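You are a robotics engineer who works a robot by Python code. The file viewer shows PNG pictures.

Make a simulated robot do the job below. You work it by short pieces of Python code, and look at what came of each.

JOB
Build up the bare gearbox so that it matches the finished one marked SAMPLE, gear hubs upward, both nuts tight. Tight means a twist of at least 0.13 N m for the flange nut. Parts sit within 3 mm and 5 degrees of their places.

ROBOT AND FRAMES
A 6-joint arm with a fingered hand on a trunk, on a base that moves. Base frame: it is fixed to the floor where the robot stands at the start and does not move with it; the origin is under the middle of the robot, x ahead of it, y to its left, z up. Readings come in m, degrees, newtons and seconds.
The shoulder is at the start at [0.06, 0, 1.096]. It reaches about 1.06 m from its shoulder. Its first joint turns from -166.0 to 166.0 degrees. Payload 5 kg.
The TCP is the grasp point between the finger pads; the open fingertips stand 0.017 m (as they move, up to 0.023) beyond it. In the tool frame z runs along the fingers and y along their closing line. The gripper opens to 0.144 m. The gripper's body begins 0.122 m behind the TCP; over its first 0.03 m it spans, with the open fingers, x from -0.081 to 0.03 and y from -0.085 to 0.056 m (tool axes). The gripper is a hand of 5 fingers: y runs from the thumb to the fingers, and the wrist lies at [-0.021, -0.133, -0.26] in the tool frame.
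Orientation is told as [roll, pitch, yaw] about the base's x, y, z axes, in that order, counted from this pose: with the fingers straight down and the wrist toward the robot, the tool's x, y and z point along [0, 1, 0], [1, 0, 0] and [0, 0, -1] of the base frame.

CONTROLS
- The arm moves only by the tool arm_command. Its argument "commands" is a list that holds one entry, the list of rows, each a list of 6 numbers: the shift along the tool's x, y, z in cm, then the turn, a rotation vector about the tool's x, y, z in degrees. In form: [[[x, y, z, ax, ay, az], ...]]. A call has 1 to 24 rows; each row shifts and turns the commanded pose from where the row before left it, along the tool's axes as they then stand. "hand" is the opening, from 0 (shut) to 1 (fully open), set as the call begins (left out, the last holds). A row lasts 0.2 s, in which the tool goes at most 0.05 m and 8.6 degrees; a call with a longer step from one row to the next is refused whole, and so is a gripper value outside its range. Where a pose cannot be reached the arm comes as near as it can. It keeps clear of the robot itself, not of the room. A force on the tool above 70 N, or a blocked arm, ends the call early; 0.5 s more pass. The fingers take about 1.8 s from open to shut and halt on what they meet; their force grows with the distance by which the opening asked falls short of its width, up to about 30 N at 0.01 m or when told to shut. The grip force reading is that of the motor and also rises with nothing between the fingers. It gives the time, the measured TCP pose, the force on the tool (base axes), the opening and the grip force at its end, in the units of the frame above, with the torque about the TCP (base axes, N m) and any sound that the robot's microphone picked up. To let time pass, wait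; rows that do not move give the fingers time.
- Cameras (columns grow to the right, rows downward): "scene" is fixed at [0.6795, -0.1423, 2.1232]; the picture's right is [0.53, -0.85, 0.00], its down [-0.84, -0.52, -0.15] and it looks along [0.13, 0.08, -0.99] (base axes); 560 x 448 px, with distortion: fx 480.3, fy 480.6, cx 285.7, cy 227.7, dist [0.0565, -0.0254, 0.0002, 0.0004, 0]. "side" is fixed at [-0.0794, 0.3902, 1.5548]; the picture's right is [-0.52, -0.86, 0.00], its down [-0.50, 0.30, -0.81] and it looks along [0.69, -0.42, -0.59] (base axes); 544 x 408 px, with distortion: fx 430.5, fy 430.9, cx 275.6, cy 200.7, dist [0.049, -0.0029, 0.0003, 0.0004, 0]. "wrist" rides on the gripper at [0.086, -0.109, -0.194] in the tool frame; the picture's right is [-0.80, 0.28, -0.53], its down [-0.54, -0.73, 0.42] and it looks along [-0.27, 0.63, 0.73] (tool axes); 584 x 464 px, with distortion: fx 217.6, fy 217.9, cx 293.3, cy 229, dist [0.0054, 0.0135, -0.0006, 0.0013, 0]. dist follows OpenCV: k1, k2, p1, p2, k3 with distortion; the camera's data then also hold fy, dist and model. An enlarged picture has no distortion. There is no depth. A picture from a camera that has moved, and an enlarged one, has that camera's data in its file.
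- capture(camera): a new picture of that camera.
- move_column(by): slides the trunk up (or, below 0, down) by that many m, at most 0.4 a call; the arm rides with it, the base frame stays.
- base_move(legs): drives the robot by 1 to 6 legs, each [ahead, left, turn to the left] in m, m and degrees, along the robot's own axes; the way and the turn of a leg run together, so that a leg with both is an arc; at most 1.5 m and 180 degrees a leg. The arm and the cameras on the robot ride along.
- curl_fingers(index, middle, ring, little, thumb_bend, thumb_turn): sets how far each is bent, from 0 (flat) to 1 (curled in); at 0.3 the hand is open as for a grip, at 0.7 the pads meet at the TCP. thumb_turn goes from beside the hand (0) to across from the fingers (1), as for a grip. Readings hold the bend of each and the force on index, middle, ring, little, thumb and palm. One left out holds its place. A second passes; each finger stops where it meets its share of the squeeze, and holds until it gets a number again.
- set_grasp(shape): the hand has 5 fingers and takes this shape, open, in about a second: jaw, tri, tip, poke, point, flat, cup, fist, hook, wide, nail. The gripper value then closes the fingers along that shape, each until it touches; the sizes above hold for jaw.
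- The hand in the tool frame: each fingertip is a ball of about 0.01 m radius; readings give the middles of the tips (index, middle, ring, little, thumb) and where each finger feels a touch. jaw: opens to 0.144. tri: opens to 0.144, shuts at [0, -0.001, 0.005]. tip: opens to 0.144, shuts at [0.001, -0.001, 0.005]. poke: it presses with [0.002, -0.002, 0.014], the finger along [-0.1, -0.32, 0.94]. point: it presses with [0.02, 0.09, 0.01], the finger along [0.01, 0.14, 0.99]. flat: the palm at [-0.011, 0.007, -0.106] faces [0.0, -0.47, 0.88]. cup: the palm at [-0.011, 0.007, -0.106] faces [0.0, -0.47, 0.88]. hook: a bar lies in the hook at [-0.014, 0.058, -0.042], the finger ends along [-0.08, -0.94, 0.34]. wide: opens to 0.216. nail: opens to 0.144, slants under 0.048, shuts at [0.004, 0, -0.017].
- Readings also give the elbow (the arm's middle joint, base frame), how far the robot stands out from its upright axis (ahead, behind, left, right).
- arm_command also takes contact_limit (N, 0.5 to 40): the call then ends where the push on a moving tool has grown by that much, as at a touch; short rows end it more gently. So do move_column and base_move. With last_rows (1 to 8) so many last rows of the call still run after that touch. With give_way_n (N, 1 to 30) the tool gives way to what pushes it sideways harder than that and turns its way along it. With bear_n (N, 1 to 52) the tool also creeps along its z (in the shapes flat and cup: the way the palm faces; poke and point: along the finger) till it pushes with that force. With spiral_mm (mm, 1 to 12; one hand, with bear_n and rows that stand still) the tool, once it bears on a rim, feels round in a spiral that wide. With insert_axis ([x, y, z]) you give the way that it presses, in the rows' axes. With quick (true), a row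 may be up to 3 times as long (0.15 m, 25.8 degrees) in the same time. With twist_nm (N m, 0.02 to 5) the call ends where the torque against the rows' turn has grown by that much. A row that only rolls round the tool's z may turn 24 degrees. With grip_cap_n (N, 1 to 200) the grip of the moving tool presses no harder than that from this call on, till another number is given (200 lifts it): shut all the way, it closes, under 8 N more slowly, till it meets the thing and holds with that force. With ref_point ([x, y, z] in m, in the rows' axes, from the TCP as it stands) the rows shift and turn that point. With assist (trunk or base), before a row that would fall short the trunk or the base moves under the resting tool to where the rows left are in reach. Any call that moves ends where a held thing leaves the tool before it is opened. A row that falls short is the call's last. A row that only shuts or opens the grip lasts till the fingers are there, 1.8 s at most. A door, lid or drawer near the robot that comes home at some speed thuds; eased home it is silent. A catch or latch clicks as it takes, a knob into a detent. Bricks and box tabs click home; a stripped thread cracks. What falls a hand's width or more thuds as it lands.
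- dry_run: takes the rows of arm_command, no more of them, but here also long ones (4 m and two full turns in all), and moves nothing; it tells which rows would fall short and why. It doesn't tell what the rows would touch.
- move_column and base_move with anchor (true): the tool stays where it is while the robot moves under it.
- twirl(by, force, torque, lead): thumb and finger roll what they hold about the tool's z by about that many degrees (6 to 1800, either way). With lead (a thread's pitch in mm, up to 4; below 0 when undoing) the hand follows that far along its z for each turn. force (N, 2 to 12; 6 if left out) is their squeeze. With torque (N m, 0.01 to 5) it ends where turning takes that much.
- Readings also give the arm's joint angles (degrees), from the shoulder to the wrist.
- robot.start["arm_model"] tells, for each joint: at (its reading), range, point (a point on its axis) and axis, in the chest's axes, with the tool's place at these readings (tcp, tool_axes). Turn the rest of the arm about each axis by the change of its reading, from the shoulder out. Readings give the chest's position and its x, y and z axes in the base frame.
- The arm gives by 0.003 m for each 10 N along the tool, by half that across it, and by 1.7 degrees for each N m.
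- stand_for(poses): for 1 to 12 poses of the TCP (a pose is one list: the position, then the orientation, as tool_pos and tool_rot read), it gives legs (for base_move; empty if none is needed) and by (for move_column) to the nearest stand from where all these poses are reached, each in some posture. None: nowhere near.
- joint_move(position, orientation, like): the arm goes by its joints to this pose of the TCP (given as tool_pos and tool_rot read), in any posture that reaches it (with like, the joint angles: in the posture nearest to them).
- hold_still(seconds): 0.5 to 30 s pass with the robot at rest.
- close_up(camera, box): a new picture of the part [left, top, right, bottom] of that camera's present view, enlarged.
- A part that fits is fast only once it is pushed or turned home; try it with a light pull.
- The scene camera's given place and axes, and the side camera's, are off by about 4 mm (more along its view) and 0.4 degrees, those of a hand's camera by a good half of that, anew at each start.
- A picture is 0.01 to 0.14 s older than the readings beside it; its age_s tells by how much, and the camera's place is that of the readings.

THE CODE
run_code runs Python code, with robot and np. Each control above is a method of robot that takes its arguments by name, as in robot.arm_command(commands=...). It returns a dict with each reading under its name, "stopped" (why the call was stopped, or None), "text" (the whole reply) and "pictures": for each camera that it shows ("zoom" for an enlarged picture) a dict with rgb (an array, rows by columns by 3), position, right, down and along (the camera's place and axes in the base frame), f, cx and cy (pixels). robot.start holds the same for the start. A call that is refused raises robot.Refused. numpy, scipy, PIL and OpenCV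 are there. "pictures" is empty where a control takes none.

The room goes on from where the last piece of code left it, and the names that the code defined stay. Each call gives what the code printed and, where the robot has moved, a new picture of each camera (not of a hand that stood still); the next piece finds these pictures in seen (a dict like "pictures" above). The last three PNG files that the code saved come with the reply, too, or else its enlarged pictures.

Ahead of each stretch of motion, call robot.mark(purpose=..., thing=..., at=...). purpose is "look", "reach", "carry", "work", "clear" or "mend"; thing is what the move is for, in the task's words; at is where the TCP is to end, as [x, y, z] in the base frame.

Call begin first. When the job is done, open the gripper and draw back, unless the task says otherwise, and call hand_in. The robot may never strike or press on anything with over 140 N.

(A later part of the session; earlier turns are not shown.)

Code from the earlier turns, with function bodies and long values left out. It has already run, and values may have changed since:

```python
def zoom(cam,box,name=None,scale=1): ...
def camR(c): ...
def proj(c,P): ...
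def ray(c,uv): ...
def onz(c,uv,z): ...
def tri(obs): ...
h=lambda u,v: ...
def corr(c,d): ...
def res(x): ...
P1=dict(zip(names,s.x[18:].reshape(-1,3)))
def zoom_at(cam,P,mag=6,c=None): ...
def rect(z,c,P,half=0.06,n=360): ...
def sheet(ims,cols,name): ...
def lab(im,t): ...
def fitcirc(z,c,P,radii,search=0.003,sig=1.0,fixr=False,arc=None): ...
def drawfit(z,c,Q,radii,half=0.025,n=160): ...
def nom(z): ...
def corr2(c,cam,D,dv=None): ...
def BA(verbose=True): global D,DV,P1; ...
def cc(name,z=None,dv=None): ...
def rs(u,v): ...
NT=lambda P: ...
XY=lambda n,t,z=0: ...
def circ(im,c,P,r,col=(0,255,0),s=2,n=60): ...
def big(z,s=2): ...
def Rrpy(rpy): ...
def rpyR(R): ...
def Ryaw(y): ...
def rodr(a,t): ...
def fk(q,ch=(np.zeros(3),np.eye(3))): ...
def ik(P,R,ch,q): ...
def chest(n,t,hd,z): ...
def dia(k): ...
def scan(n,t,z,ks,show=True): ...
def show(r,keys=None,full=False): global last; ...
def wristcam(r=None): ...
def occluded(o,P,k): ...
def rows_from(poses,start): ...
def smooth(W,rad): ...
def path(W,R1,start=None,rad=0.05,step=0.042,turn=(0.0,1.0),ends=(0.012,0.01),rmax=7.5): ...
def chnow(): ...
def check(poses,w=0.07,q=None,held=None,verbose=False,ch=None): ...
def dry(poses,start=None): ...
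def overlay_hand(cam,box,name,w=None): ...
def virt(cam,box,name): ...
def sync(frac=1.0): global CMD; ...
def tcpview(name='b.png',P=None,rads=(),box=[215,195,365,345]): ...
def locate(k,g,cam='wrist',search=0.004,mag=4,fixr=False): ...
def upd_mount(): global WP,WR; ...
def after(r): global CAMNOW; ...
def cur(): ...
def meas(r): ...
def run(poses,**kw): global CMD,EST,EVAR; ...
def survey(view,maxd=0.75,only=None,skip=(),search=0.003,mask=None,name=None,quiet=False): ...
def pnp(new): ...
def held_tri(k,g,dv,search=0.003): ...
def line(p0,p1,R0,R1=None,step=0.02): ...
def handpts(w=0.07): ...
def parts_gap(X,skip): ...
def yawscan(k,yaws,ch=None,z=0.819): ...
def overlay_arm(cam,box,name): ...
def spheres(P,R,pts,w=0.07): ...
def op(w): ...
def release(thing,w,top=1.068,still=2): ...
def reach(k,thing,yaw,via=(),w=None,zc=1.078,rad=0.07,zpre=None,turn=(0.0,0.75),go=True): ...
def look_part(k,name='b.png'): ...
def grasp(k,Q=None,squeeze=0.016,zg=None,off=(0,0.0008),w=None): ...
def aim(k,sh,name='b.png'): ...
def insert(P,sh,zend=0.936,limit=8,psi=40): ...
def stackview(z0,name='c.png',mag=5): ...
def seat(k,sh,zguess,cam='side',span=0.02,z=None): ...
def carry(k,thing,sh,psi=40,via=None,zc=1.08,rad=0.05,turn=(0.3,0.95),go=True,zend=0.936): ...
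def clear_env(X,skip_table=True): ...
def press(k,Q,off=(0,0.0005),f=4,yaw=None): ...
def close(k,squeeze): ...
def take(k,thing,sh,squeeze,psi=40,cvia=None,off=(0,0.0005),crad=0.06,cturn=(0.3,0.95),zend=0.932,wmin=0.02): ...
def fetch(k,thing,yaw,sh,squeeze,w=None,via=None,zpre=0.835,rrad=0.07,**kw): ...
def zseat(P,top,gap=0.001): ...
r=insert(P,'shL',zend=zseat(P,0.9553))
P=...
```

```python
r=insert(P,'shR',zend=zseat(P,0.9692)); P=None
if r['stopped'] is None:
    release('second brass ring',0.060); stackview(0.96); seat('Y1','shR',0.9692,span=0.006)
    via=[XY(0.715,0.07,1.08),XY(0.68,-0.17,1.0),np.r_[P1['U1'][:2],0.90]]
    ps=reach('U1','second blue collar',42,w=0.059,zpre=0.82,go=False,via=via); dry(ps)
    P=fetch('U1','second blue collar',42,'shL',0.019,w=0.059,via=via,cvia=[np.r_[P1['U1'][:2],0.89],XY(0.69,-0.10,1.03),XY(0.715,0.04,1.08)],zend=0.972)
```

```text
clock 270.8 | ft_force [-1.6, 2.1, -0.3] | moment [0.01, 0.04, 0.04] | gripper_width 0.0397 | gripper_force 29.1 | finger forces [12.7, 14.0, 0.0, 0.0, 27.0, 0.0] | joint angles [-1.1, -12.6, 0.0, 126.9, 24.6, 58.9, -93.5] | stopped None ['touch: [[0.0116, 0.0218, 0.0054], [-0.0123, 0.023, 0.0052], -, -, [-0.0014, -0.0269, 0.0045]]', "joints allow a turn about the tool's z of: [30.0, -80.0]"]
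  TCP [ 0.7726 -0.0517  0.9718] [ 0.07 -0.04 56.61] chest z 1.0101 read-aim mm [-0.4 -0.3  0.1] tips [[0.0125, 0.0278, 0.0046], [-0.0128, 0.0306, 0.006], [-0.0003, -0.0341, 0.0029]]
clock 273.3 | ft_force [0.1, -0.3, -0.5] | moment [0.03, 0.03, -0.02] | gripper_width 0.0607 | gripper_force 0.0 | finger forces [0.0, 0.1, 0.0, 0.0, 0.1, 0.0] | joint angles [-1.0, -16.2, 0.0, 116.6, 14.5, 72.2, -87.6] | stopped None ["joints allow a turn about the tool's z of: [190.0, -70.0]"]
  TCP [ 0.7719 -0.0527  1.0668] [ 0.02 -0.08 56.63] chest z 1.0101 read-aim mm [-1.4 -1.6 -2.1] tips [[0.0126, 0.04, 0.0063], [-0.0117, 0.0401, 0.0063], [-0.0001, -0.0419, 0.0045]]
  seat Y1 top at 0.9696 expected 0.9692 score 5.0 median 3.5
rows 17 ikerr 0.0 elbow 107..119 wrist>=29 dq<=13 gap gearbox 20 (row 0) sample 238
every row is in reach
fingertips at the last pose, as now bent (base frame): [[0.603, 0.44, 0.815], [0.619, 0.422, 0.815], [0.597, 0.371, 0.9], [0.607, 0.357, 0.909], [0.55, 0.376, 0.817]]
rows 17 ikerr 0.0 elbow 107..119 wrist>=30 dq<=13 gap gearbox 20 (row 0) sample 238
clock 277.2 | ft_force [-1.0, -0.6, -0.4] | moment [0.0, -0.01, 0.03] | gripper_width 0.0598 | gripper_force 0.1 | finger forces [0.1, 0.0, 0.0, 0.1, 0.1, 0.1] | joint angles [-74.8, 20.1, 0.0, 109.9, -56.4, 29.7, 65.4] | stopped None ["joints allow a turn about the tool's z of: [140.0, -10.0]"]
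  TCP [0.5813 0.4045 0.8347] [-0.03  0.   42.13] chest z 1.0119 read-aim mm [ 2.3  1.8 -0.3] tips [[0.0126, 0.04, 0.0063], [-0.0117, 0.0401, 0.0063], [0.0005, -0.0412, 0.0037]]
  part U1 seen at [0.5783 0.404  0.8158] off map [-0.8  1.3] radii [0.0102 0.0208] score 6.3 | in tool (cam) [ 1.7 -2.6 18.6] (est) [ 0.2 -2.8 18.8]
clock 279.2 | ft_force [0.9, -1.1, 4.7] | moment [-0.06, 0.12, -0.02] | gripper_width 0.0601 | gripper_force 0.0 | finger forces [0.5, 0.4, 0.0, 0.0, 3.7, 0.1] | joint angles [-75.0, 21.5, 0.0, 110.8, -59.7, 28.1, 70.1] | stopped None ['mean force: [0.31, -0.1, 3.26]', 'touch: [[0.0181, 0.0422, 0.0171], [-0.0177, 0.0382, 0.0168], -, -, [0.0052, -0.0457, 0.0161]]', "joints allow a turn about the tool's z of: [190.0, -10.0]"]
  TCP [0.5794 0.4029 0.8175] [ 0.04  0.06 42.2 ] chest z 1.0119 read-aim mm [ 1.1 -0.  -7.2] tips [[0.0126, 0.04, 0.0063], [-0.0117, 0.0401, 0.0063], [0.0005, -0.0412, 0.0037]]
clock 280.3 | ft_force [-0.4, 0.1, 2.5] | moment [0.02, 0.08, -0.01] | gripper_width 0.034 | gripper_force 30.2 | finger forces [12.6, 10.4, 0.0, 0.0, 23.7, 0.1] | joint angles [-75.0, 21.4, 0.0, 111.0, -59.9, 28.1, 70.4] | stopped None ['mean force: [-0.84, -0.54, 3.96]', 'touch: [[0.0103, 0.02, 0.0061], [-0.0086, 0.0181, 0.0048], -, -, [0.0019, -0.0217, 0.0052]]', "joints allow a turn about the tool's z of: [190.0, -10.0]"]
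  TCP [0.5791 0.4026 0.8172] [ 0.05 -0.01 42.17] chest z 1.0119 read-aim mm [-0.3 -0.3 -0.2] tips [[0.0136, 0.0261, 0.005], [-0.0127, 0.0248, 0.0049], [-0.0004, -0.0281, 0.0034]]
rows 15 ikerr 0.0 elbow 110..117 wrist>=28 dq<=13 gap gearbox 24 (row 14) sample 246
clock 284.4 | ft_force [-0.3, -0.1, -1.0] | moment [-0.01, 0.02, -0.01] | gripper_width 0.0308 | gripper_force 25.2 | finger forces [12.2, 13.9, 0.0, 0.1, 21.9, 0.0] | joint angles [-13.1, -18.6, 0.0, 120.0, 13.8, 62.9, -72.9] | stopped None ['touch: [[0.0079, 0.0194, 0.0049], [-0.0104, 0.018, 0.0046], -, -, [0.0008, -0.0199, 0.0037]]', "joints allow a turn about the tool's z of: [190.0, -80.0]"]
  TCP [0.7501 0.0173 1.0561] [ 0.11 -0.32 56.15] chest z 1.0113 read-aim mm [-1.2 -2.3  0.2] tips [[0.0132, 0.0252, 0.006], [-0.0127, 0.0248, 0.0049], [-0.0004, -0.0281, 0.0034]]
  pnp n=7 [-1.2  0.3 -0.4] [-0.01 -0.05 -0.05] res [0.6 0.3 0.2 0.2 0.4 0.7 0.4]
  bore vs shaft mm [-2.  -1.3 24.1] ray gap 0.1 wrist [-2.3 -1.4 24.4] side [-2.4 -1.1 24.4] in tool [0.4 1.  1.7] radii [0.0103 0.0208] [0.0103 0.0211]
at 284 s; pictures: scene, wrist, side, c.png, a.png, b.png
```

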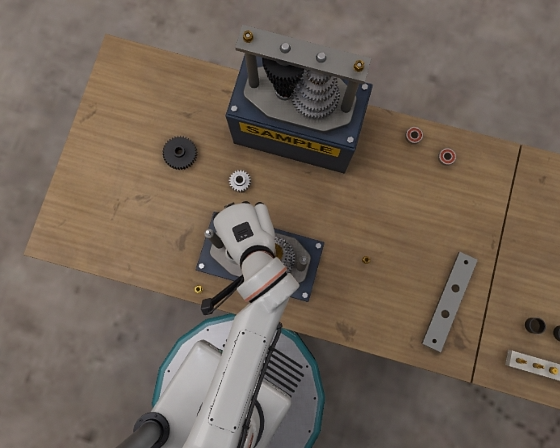

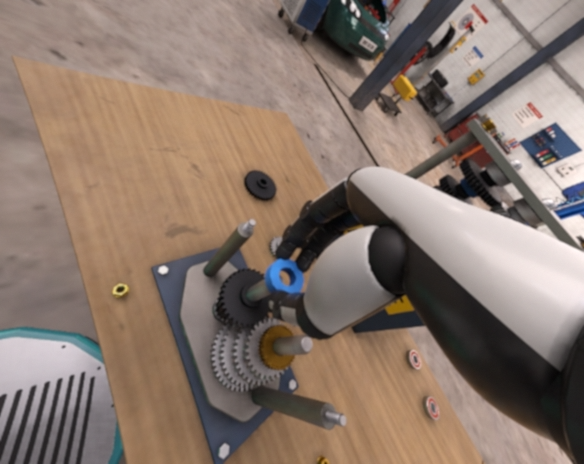

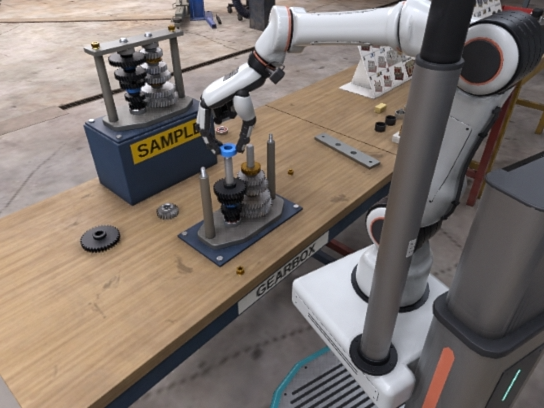

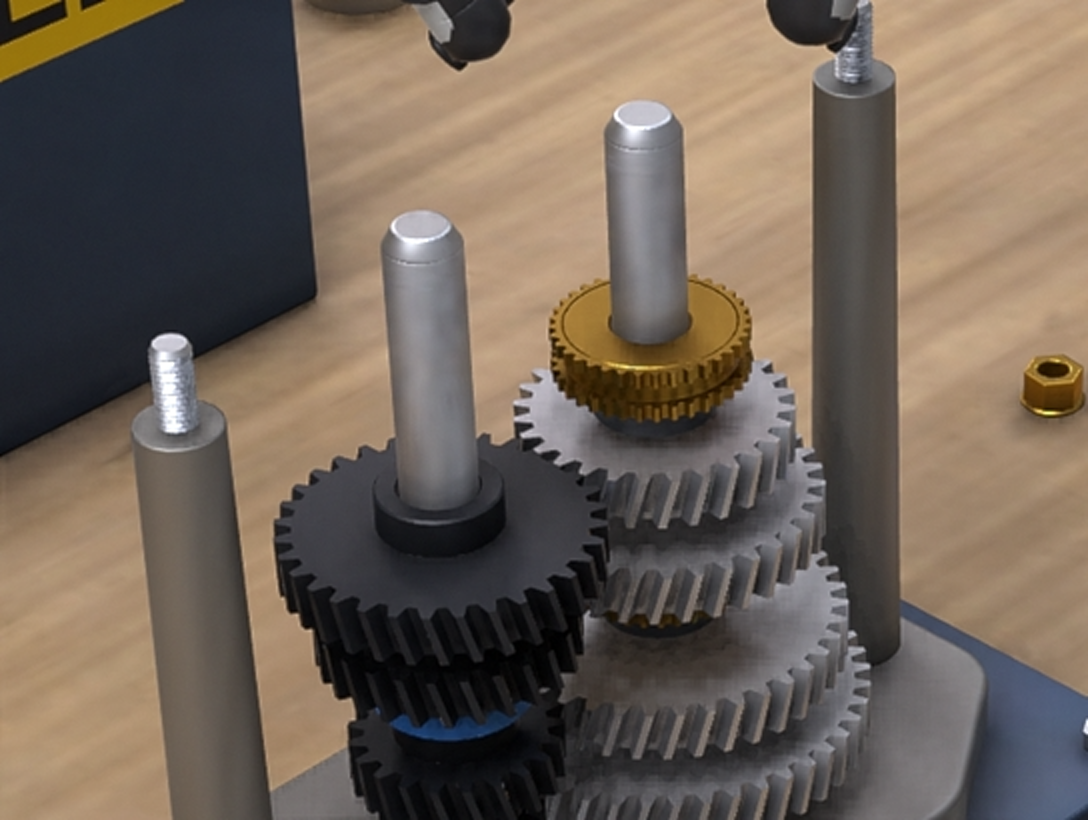

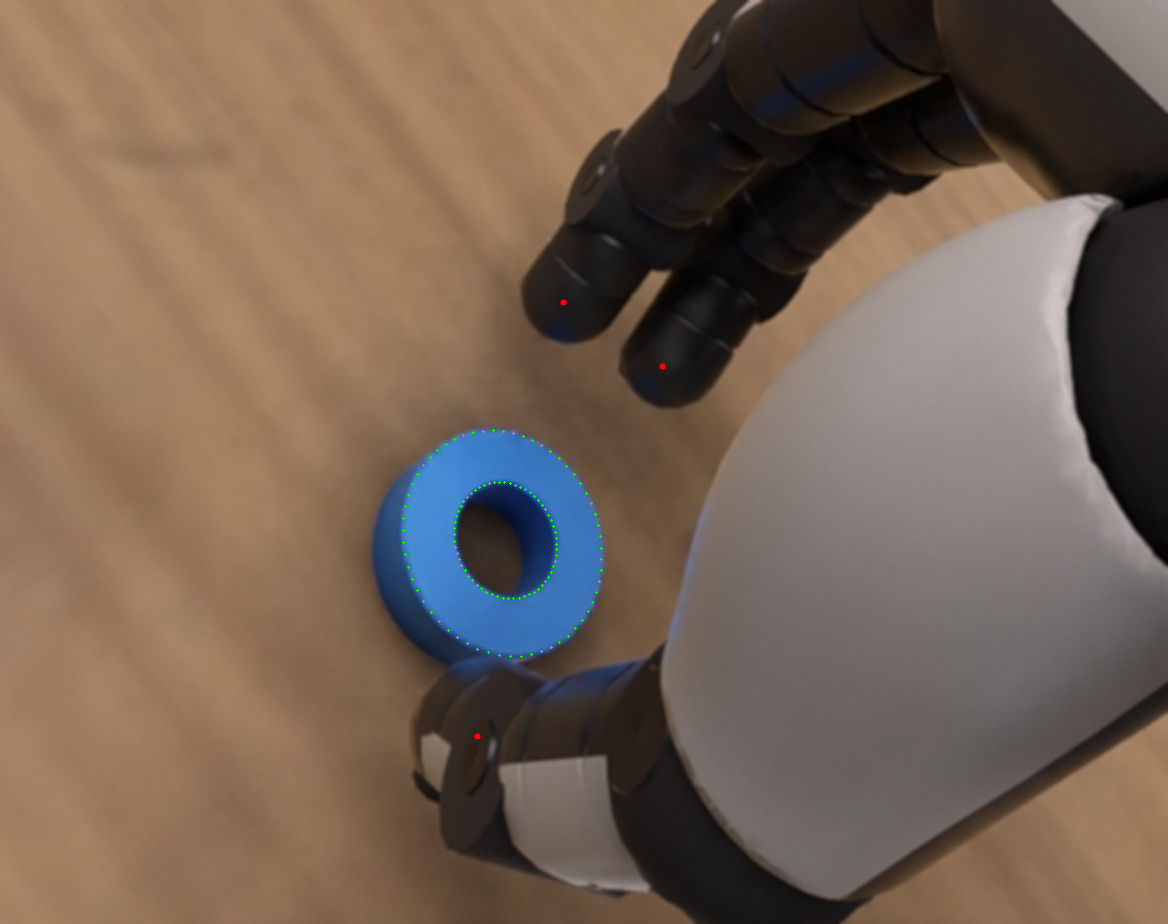

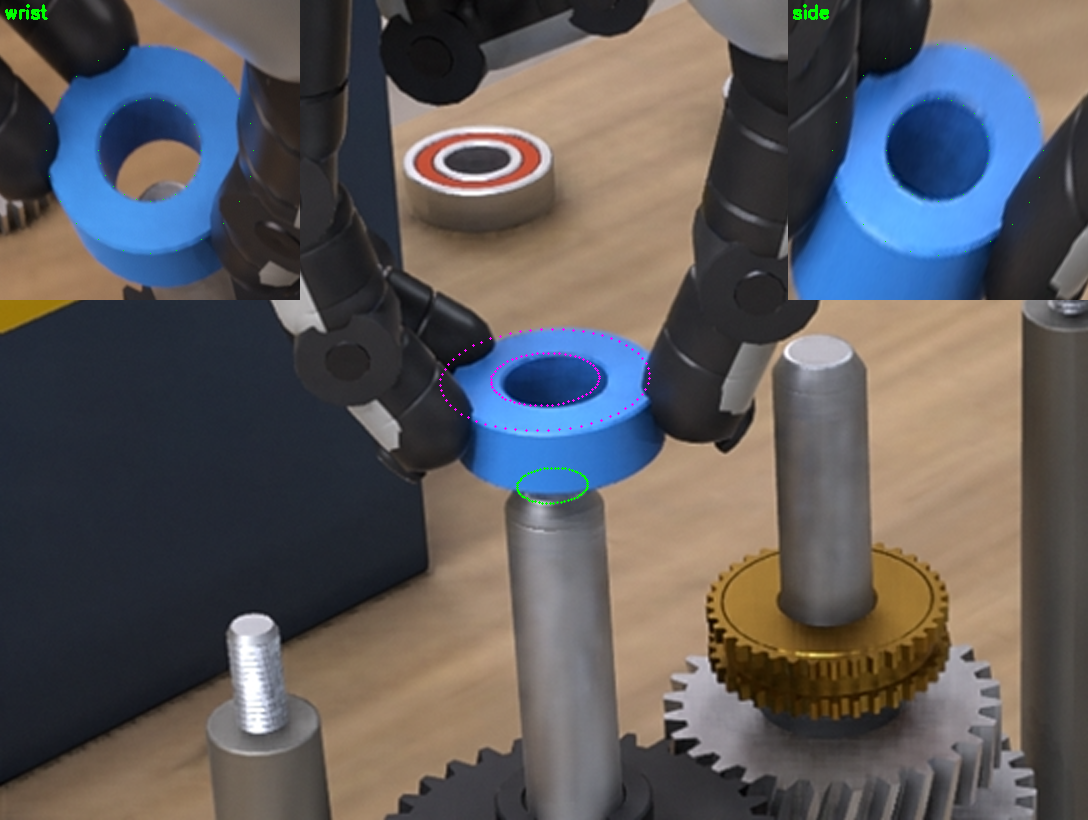

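```python
r=insert(P,'shL',zend=zseat(P,0.9694)); P=None
if r['stopped'] is None:
    release('second blue collar',0.052); stackview(0.97); seat('U1','shL',0.9694,span=0.006)
yawscan('S1',[-20,-10,0,10,20,30,56,65]); yawscan('K5',[10,20,30,40])
```

```text
clock 288.3 | ft_force [0.2, 2.8, 0.1] | moment [0.06, 0.03, 0.02] | gripper_width 0.0299 | gripper_force 23.6 | finger forces [16.8, 15.5, 0.0, 0.0, 20.7, 0.0] | joint angles [-13.5, -15.1, 0.0, 128.9, 23.2, 50.3, -78.4] | stopped None ['touch: [[0.0073, 0.0193, 0.0043], [-0.009, 0.0172, 0.0054], -, -, [0.0009, -0.0201, 0.0032]]', "joints allow a turn about the tool's z of: [20.0, -90.0]"]
  TCP [0.752  0.0187 0.9721] [-0.24  0.05 56.59] chest z 1.0113 read-aim mm [-0.2  0.2  0. ] tips [[0.0139, 0.0242, 0.0057], [-0.0118, 0.0245, 0.0052], [-0.0004, -0.0281, 0.0034]]
clock 290.9 | ft_force [1.0, -0.8, -0.2] | moment [0.0, -0.03, -0.01] | gripper_width 0.0537 | gripper_force 0.0 | finger forces [0.0, 0.0, 0.0, 0.2, 0.1, 0.1] | joint angles [-13.7, -18.0, 0.0, 117.7, 11.6, 64.9, -72.0] | stopped None ["joints allow a turn about the tool's z of: [180.0, -80.0]"]
  TCP [0.7514 0.019  1.0683] [-0.29  0.29 56.61] chest z 1.0113 read-aim mm [-1.   0.6  0.5] tips [[0.0129, 0.0365, 0.0059], [-0.0123, 0.0375, 0.0056], [0.0005, -0.0386, 0.0039]]
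  seat U1 top at 0.9692 expected 0.9694 score 10.1 median 4.5
S1 az 31 
   yaw  -20: elbow 101 w  50 q5  -63 q7   83 gearbox  35 sample  29 parts 111
   yaw  -10: elbow 104 w  40 q5  -62 q7   78 gearbox  18 sample  25 parts 120
   yaw    0: elbow 107 w  31 q5  -59 q7   71 gearbox   7 sample  21 parts 129
   yaw   10: elbow 109 w  22 q5  -52 q7   59 gearbox   5 sample  16 parts 122
   yaw   20: elbow 110 w  15 q5  -35 q7   36 gearbox  13 sample  13 parts 113
   yaw   30: elbow 109 w  12 q5    0 q7   -6 gearbox  16 sample  13 parts 104
   yaw   56: elbow 104 w  29 q5   41 q7  -80 gearbox  13 sample  20 parts  80
   yaw   65: elbow 101 w  37 q5   40 q7  -92 gearbox  17 sample  17 parts  74
K5 az 45 
   yaw   10: elbow  84 w  40 q5  -52 q7   60 gearbox 104 sample  65 parts  97
   yaw   20: elbow  87 w  32 q5  -45 q7   48 gearbox  92 sample  63 parts  98
   yaw   30: elbow  88 w  25 q5  -32 q7   30 gearbox  80 sample  66 parts 101
   yaw   40: elbow  88 w  22 q5  -12 q7    4 gearbox  71 sample  70 parts 106
at 291 s; pictures: scene, wrist, side, c.png
```

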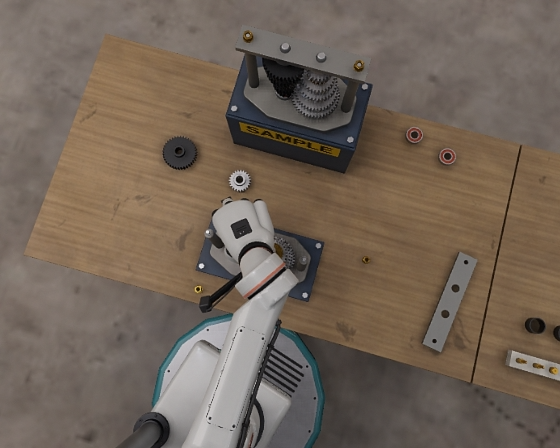

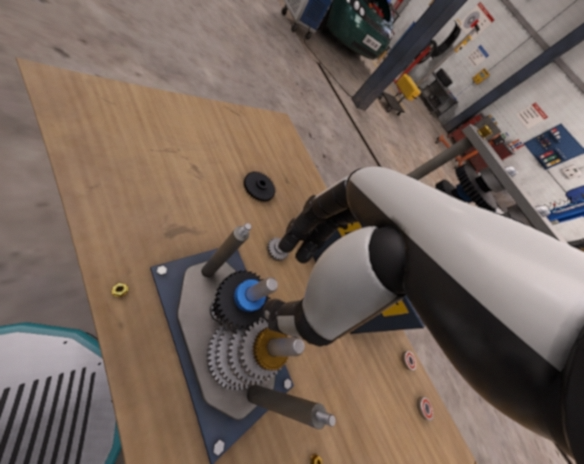

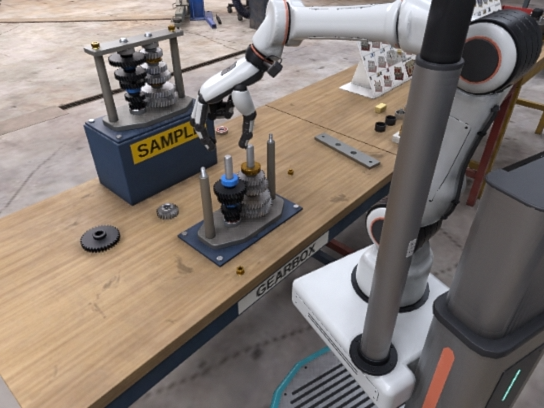

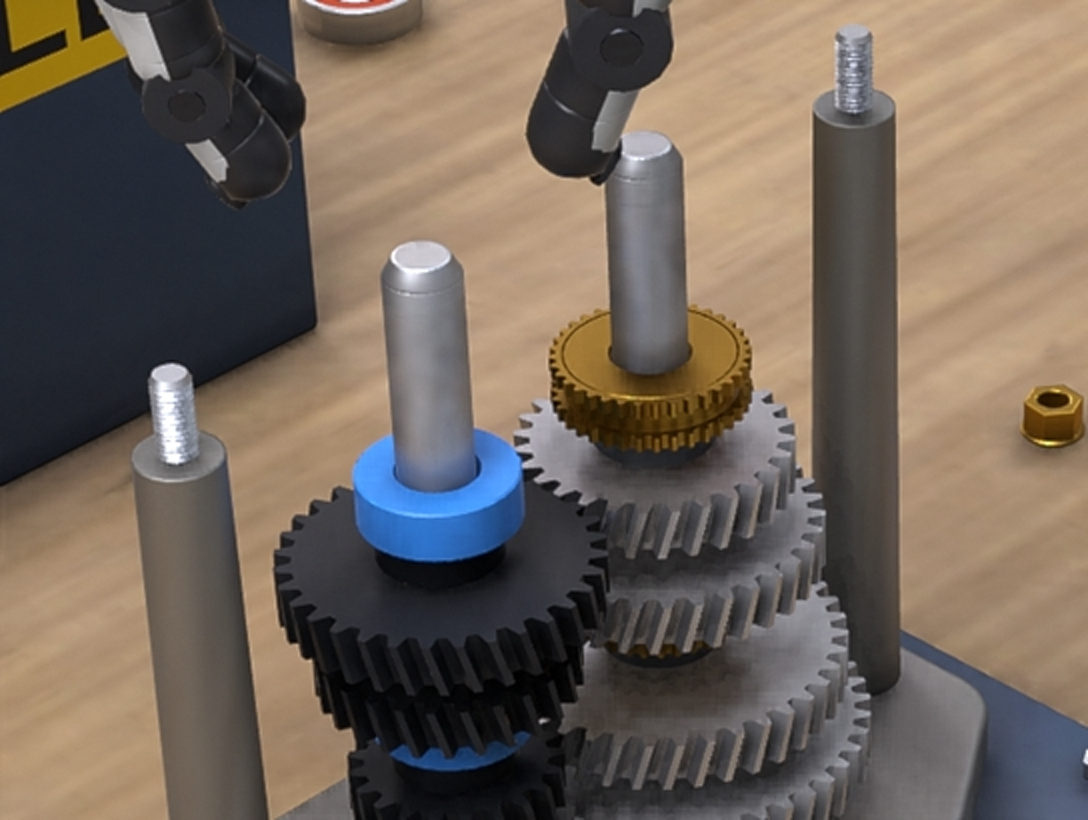

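```python
ps=reach('S1','smallest silver gear',63,w=0.076,zpre=0.817,go=False,rad=0.06); dry(ps)
r=reach('S1','smallest silver gear',63,w=0.076,zpre=0.835,rad=0.06)
zoom('scene',[190,130,290,250],'c.png',2); zoom('side',[150,110,260,230],'b.png',2)
```

```text
rows 13 ikerr 0.0 elbow 88..114 wrist>=36 dq<=7 gap gearbox 18 (row 12) sample 18
every row is in reach
fingertips at the last pose, as now bent (base frame): [[0.914, 0.186, 0.81], [0.937, 0.175, 0.81], [0.936, 0.123, 0.895], [0.95, 0.113, 0.904], [0.892, 0.114, 0.812]]
rows 12 ikerr 0.0 elbow 88..114 wrist>=38 dq<=7 gap gearbox 19 (row 11) sample 18
clock 294.3 | ft_force [0.8, 0.6, -0.2] | moment [0.04, 0.01, 0.01] | gripper_width 0.0749 | gripper_force 0.0 | finger forces [0.0, 0.0, 0.0, 0.1, 0.0, 0.1] | joint angles [-21.8, 25.9, 0.0, 101.4, 38.1, 37.8, -87.6] | stopped None ["joints allow a turn about the tool's z of: [20.0, -80.0]"]
  TCP [0.9101 0.1474 0.8342] [ 0.22  0.02 63.09] chest z 1.0103 read-aim mm [ 0.2  1.3 -0.9] tips [[0.0136, 0.0489, 0.0059], [-0.0126, 0.0482, 0.006], [-0.0009, -0.0496, 0.0048]]
at 294 s; pictures: scene, wrist, side, c.png, b.png
```

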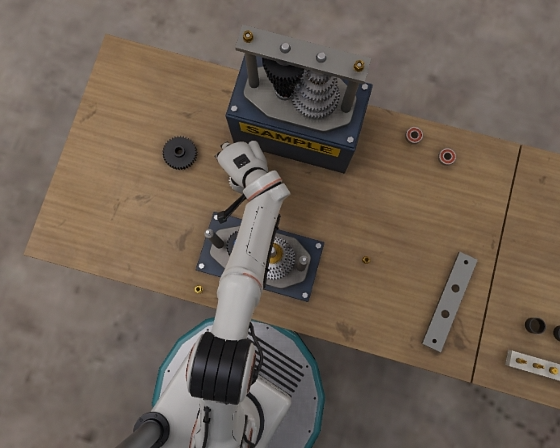

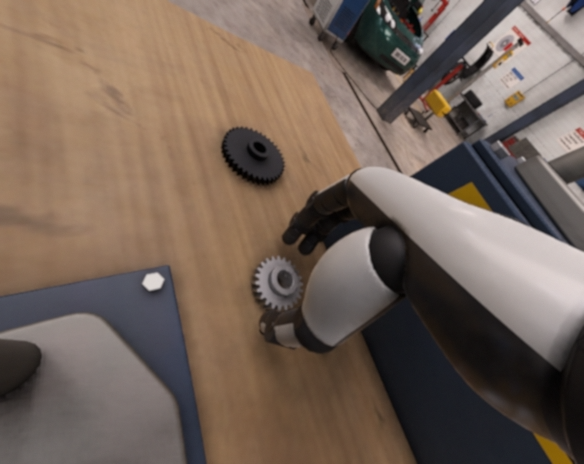

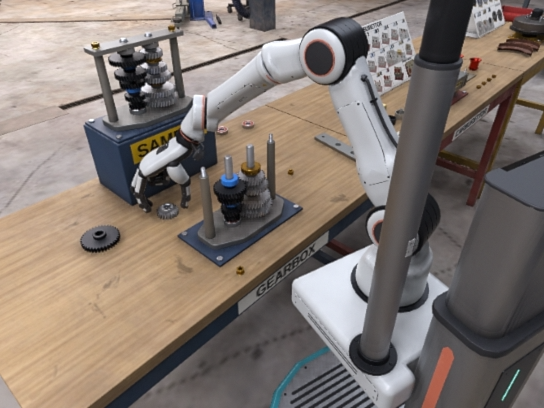

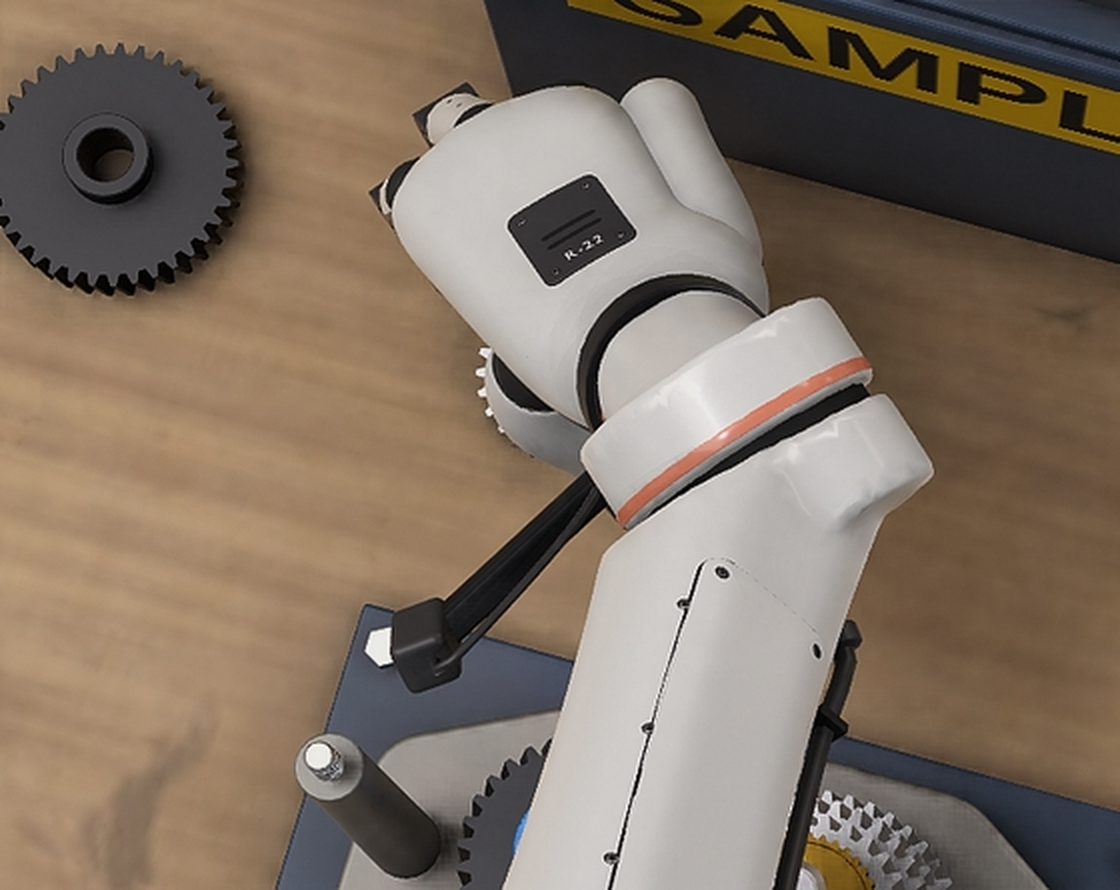

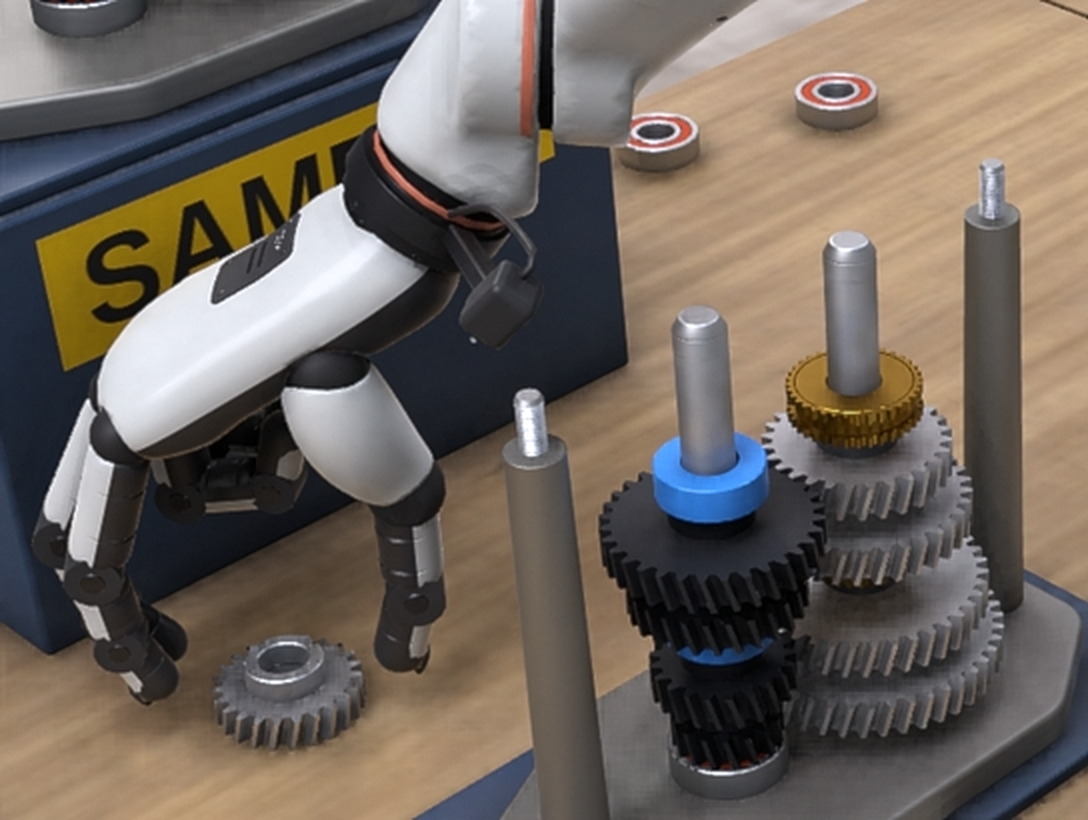

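```python
P=take('S1','smallest silver gear','shR',0.025,zend=0.986)
```

```text
part S1 seen at [0.9114 0.1471 0.8267] off map [1.6 0.8] radii [0.0103 0.0163] score 5.5 | in tool (cam) [-1.2 -0.2  7.7] (est) [-0.3 -1.1  7.5]
clock 296.3 | ft_force [-0.3, 1.3, 5.0] | moment [0.05, -0.01, 0.02] | gripper_width 0.0768 | gripper_force 0.1 | finger forces [1.0, 1.6, 0.0, 0.0, 1.7, 0.1] | joint angles [-21.6, 27.2, 0.0, 102.2, 41.4, 36.3, -90.7] | stopped None ['mean force: [-0.26, 0.52, 2.58]', 'touch: [[0.0181, 0.0505, 0.0171], [-0.0194, 0.0468, 0.0173], -, -, [0.0067, -0.0543, 0.0169]]', "joints allow a turn about the tool's z of: [20.0, -80.0]"]
  TCP [0.9097 0.1459 0.8171] [ 0.17 -0.1  63.2 ] chest z 1.0103 read-aim mm [-0.5 -0.1 -7.6] tips [[0.0136, 0.0489, 0.0059], [-0.0126, 0.0484, 0.0048], [-0.0009, -0.0496, 0.0048]]
clock 297.4 | ft_force [-0.2, -0.2, 3.3] | moment [0.03, 0.02, 0.0] | gripper_width 0.0458 | gripper_force 29.9 | finger forces [11.2, 9.8, 0.1, 0.0, 20.5, 0.0] | joint angles [-21.7, 27.2, 0.0, 102.0, 40.7, 36.4, -89.8] | stopped None ['mean force: [-0.01, -0.45, 3.94]', 'touch: [[0.0107, 0.0263, 0.008], [-0.011, 0.0252, 0.0049], -, -, [0.0004, -0.0295, 0.0048]]', "joints allow a turn about the tool's z of: [20.0, -80.0]"]
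  TCP [0.9099 0.1458 0.8172] [ 0.25  0.07 63.08] chest z 1.0103 read-aim mm [ 0.2 -0.1  0.1] tips [[0.0121, 0.031, 0.0056], [-0.0135, 0.0324, 0.0049], [0.0007, -0.0353, 0.0039]]
rows 13 ikerr 0.1 elbow 87..109 wrist>=37 dq<=6 gap gearbox 20 (row 0) sample 17
clock 301.9 | ft_force [-0.1, -0.4, -3.1] | moment [0.02, 0.02, -0.01] | gripper_width 0.0434 | gripper_force 20.8 | finger forces [9.2, 11.0, 0.1, 0.0, 19.7, 0.1] | joint angles [-1.0, -16.3, 0.0, 118.3, 15.6, 70.5, -88.3] | stopped None ['touch: [[0.0099, 0.0236, 0.0061], [-0.0121, 0.0253, 0.0056], -, -, [-0.0008, -0.0276, 0.0044]]', "joints allow a turn about the tool's z of: [270.0, -70.0]"]
  TCP [ 0.7705 -0.053   1.0538] [-0.07 -0.07 56.71] chest z 1.0116 read-aim mm [-2.2 -0.9 -2.4] tips [[0.0129, 0.0305, 0.0062], [-0.0131, 0.0317, 0.0062], [0.0013, -0.0369, 0.0052]]
  pnp n=8 [0.1 0.6 0.4] [ 0.04 -0.09 -0.02] res [0.4 0.7 1.5 0.7 0.3 0.4 0.5 0.3]
  bore vs shaft mm [-1.8 -1.8 32.2] ray gap 0.12 wrist [-2.5 -2.  33.1] side [-3.2 -1.  33.1] in tool [-1.5  0.1 -8.7] radii [0.0103 0.016 ] [0.01   0.0162]
at 302 s; pictures: scene, wrist, side, a.png, b.png
```

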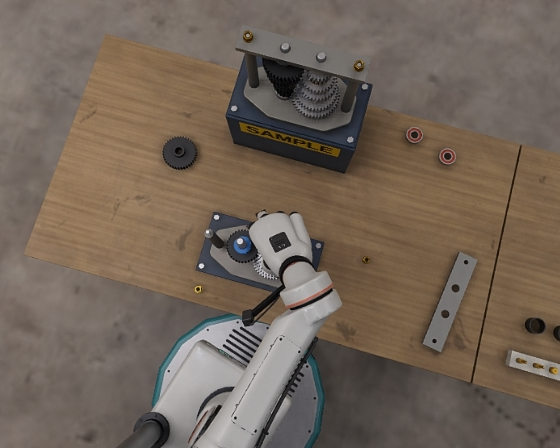

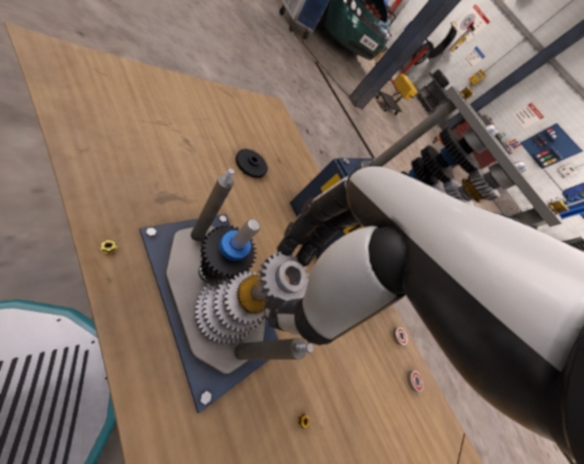

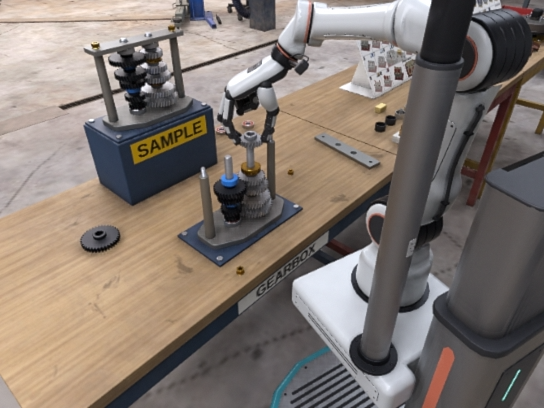

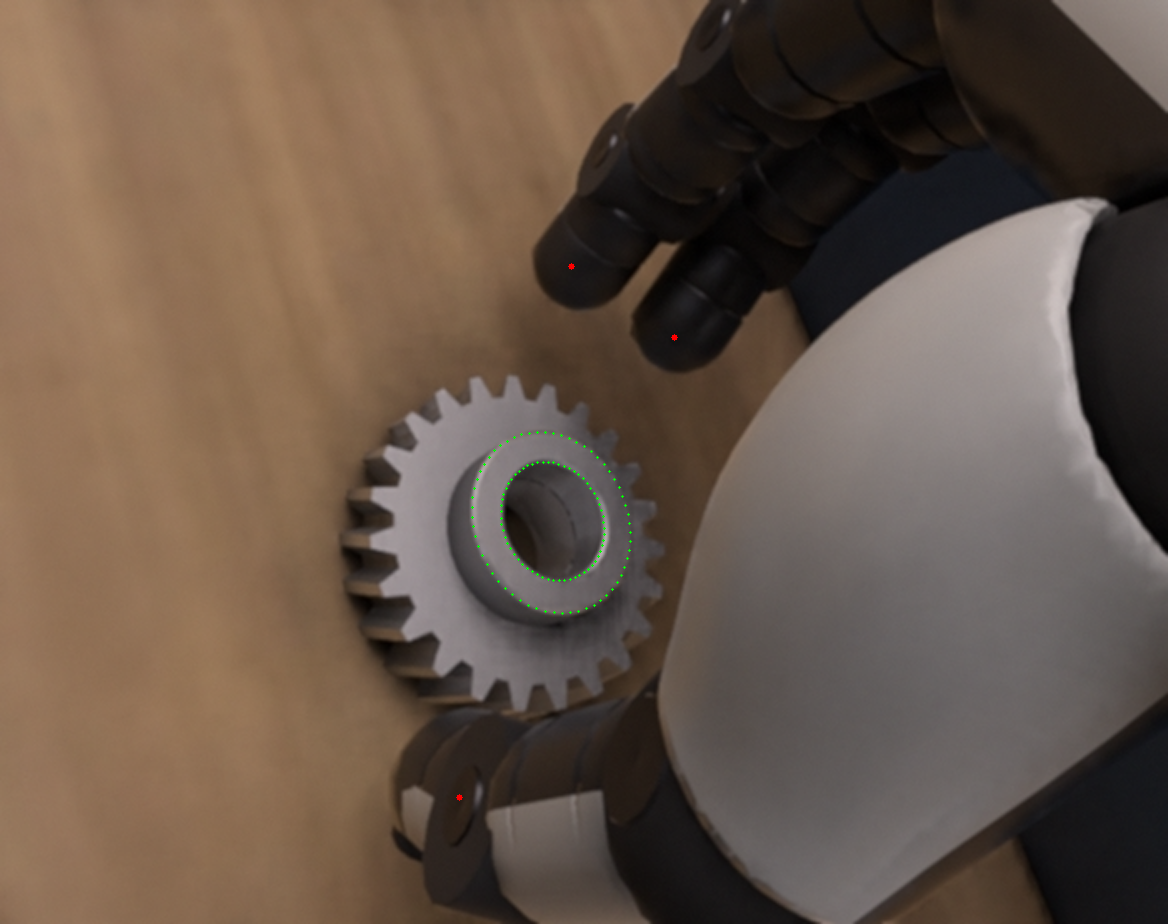

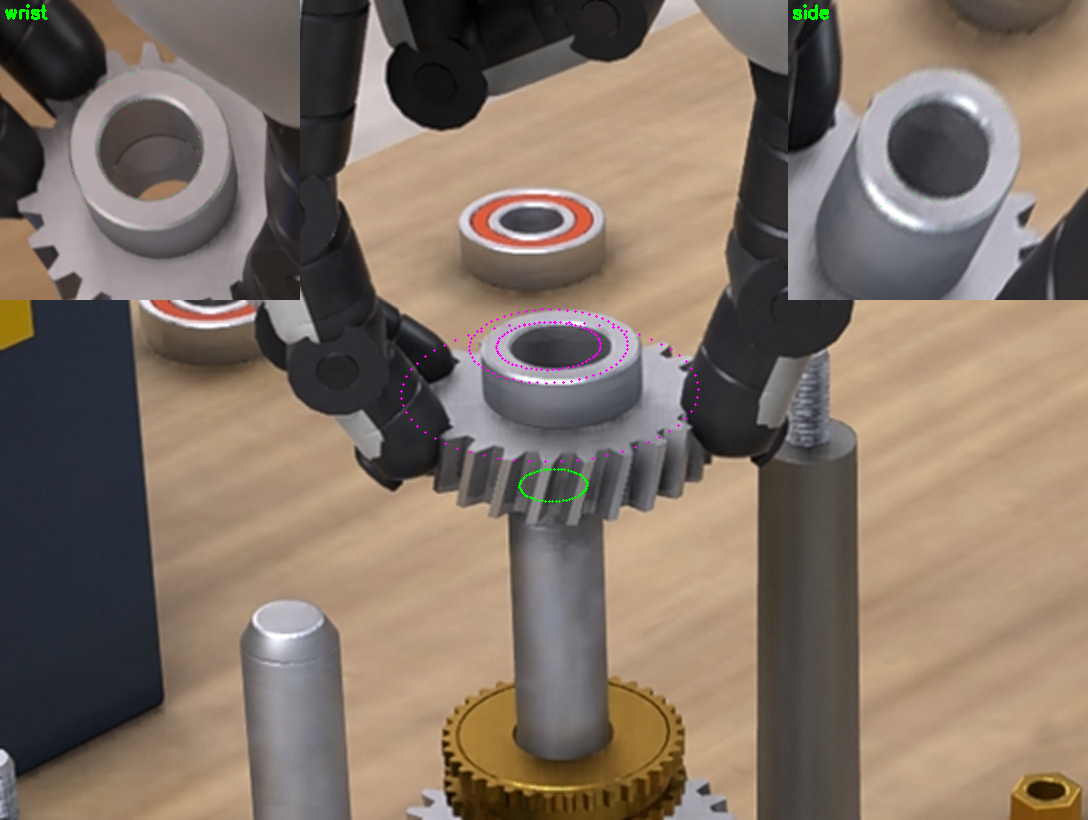

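```python
r=insert(P,'shR',zend=zseat(P,0.9944)); P=None
if r['stopped'] is None:
    release('smallest silver gear',0.068); stackview(0.98); seat('S1','shR',0.9944,span=0.006)
    via=[XY(0.80,0.12,1.085),XY(0.92,-0.06,1.02),np.r_[P1['K5'][:2],0.90]]
    ps=reach('K5','largest black gear',28,w=0.112,zpre=0.817,go=False,via=via); dry(ps)
    P=fetch('K5','largest black gear',28,'shL',0.026,w=0.112,via=via,off=(0,0),cvia=[np.r_[P1['K5'][:2],0.90],XY(0.88,-0.03,1.06),XY(0.80,0.07,1.085)],zend=0.986)
```

```text
clock 305.2 | ft_force [-0.7, -1.2, -2.2] | moment [-0.04, 0.0, 0.01] | gripper_width 0.0434 | gripper_force 21.2 | finger forces [8.9, 11.1, 0.0, 0.0, 20.0, 0.0] | joint angles [-1.5, -13.9, 0.0, 125.9, 22.7, 60.2, -91.1] | stopped None ['touch: [[0.0095, 0.0234, 0.006], [-0.0125, 0.0246, 0.0058], -, -, [-0.0005, -0.028, 0.0037]]', "joints allow a turn about the tool's z of: [30.0, -80.0]"]
  TCP [ 0.772  -0.0511  0.9864] [-0.05 -0.01 56.34] chest z 1.0116 read-aim mm [-0.8  0.2 -0.6] tips [[0.0126, 0.0303, 0.006], [-0.0131, 0.0317, 0.0062], [0.0002, -0.0364, 0.0033]]
clock 307.7 | ft_force [-0.1, 0.0, 0.8] | moment [-0.01, -0.03, -0.02] | gripper_width 0.0683 | gripper_force 0.1 | finger forces [0.0, 0.1, 0.0, 0.0, 0.1, 0.0] | joint angles [-1.5, -16.7, 0.0, 116.5, 14.1, 71.8, -86.4] | stopped None ["joints allow a turn about the tool's z of: [190.0, -70.0]"]
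  TCP [ 0.7719 -0.0509  1.0688] [-0.21 -0.06 56.22] chest z 1.0116 read-aim mm [-0.1  0.4  1.6] tips [[0.0126, 0.0445, 0.0052], [-0.0128, 0.0435, 0.0059], [-0.0002, -0.0459, 0.0039]]
  seat S1 top at 0.9938 expected 0.9944 score 9.0 median 5.8
rows 16 ikerr 0.0 elbow 84..116 wrist>=27 dq<=12 gap gearbox 27 (row 2) sample 66
every row is in reach
fingertips at the last pose, as now bent (base frame): [[0.92, 0.368, 0.811], [0.933, 0.345, 0.811], [0.895, 0.3, 0.895], [0.902, 0.284, 0.904], [0.847, 0.314, 0.812]]
rows 16 ikerr 0.0 elbow 83..116 wrist>=29 dq<=12 gap gearbox 28 (row 2) sample 66
clock 311.3 | ft_force [0.5, 0.2, 0.5] | moment [-0.01, -0.01, 0.0] | gripper_width 0.1163 | gripper_force 0.1 | finger forces [0.0, 0.0, 0.0, 0.1, 0.1, 0.1] | joint angles [-46.4, 34.5, 0.0, 87.7, -34.1, 28.4, 32.3] | stopped None ["joints allow a turn about the tool's z of: [80.0, 0.0]"]
  TCP [0.8883 0.3359 0.833 ] [-0.05  0.1  28.27] chest z 1.0109 read-aim mm [ 0.   1.5 -2.1] tips [[0.0133, 0.0659, 0.0058], [-0.0128, 0.067, 0.0061], [0.0001, -0.0684, 0.0049]]
  part K5 seen at [0.888  0.3358 0.8267] off map [-0.3  1.3] radii [0.0103 0.0161] score 4.7 | in tool (cam) [-0.8  0.2  5.5] (est) [-1.2 -0.7  6.3]
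clock 313.0 | ft_force [-0.2, -1.0, 3.0] | moment [0.05, -0.24, -0.09] | gripper_width 0.1155 | gripper_force 0.0 | finger forces [0.0, 3.1, 0.1, 0.1, 0.1, 0.0] | joint angles [-46.5, 35.6, 0.0, 88.6, -36.5, 26.2, 36.0] | stopped None ['mean force: [0.0, -0.13, 1.82]', 'touch: [-, [-0.0161, 0.0669, 0.0167], -, -, -]', "joints allow a turn about the tool's z of: [90.0, 0.0]"]
  TCP [0.8884 0.3365 0.8159] [-0.08 -0.28 28.24] chest z 1.0109 read-aim mm [-0.2  1.6 -8.8] tips [[0.0133, 0.0659, 0.0058], [-0.0129, 0.0665, 0.0057], [0.0001, -0.0684, 0.0049]]
clock 314.5 | ft_force [1.6, 1.4, 3.9] | moment [0.01, 0.03, 0.07] | gripper_width 0.0823 | gripper_force 30.0 | finger forces [14.9, 15.6, 0.1, 0.1, 30.0, 0.0] | joint angles [-46.4, 35.6, 0.0, 88.5, -35.5, 26.3, 34.8] | stopped None ['mean force: [1.08, 1.6, 3.4]', 'touch: [[0.0103, 0.0468, 0.007], [-0.0113, 0.045, 0.0059], -, -, [0.0008, -0.0468, 0.0059]]', "joints allow a turn about the tool's z of: [90.0, 0.0]"]
  TCP [0.8872 0.3348 0.8168] [ 0.08 -0.01 28.33] chest z 1.0109 read-aim mm [-1.2 -1.7  0.9] tips [[0.013, 0.0518, 0.0058], [-0.0136, 0.0506, 0.0048], [-0.0001, -0.0534, 0.005]]
rows 14 ikerr 0.1 elbow 87..113 wrist>=26 dq<=13 gap gearbox 26 (row 13) sample 66
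clock 318.3 | ft_force [0.6, -0.6, -6.5] | moment [0.02, 0.03, 0.0] | gripper_width 0.0814 | gripper_force 30.0 | finger forces [13.3, 15.2, 0.0, 0.0, 28.0, 0.1] | joint angles [-13.4, -18.5, 0.0, 120.1, 14.0, 62.6, -72.8] | stopped None ['touch: [[0.0096, 0.0444, 0.0059], [-0.0113, 0.0441, 0.0062], -, -, [0.0, -0.0449, 0.0053]]', "joints allow a turn about the tool's z of: [190.0, -80.0]"]
  TCP [0.7495 0.0193 1.0552] [ 0.08 -0.26 56.34] chest z 1.0102 read-aim mm [-1.9 -0.2 -0.9] tips [[0.0131, 0.0502, 0.0059], [-0.0133, 0.0509, 0.0057], [-0.0001, -0.0534, 0.005]]
  pnp n=6 [-0.8  0.3 -0.9] [ 0.06 -0.06 -0.1 ] res [0.5 0.3 0.2 0.5 0.5 0.4]
  bore vs shaft mm [-1.9 -0.5 33.1] ray gap 0.2 wrist [-3.2 -1.  34.8] side [-4.6  0.8 34.8] in tool [-0.9  0.5 -8.3] radii [0.0102 0.0161] [0.0101 0.0165]
at 318 s; pictures: scene, wrist, side, c.png, a.png, b.png
```

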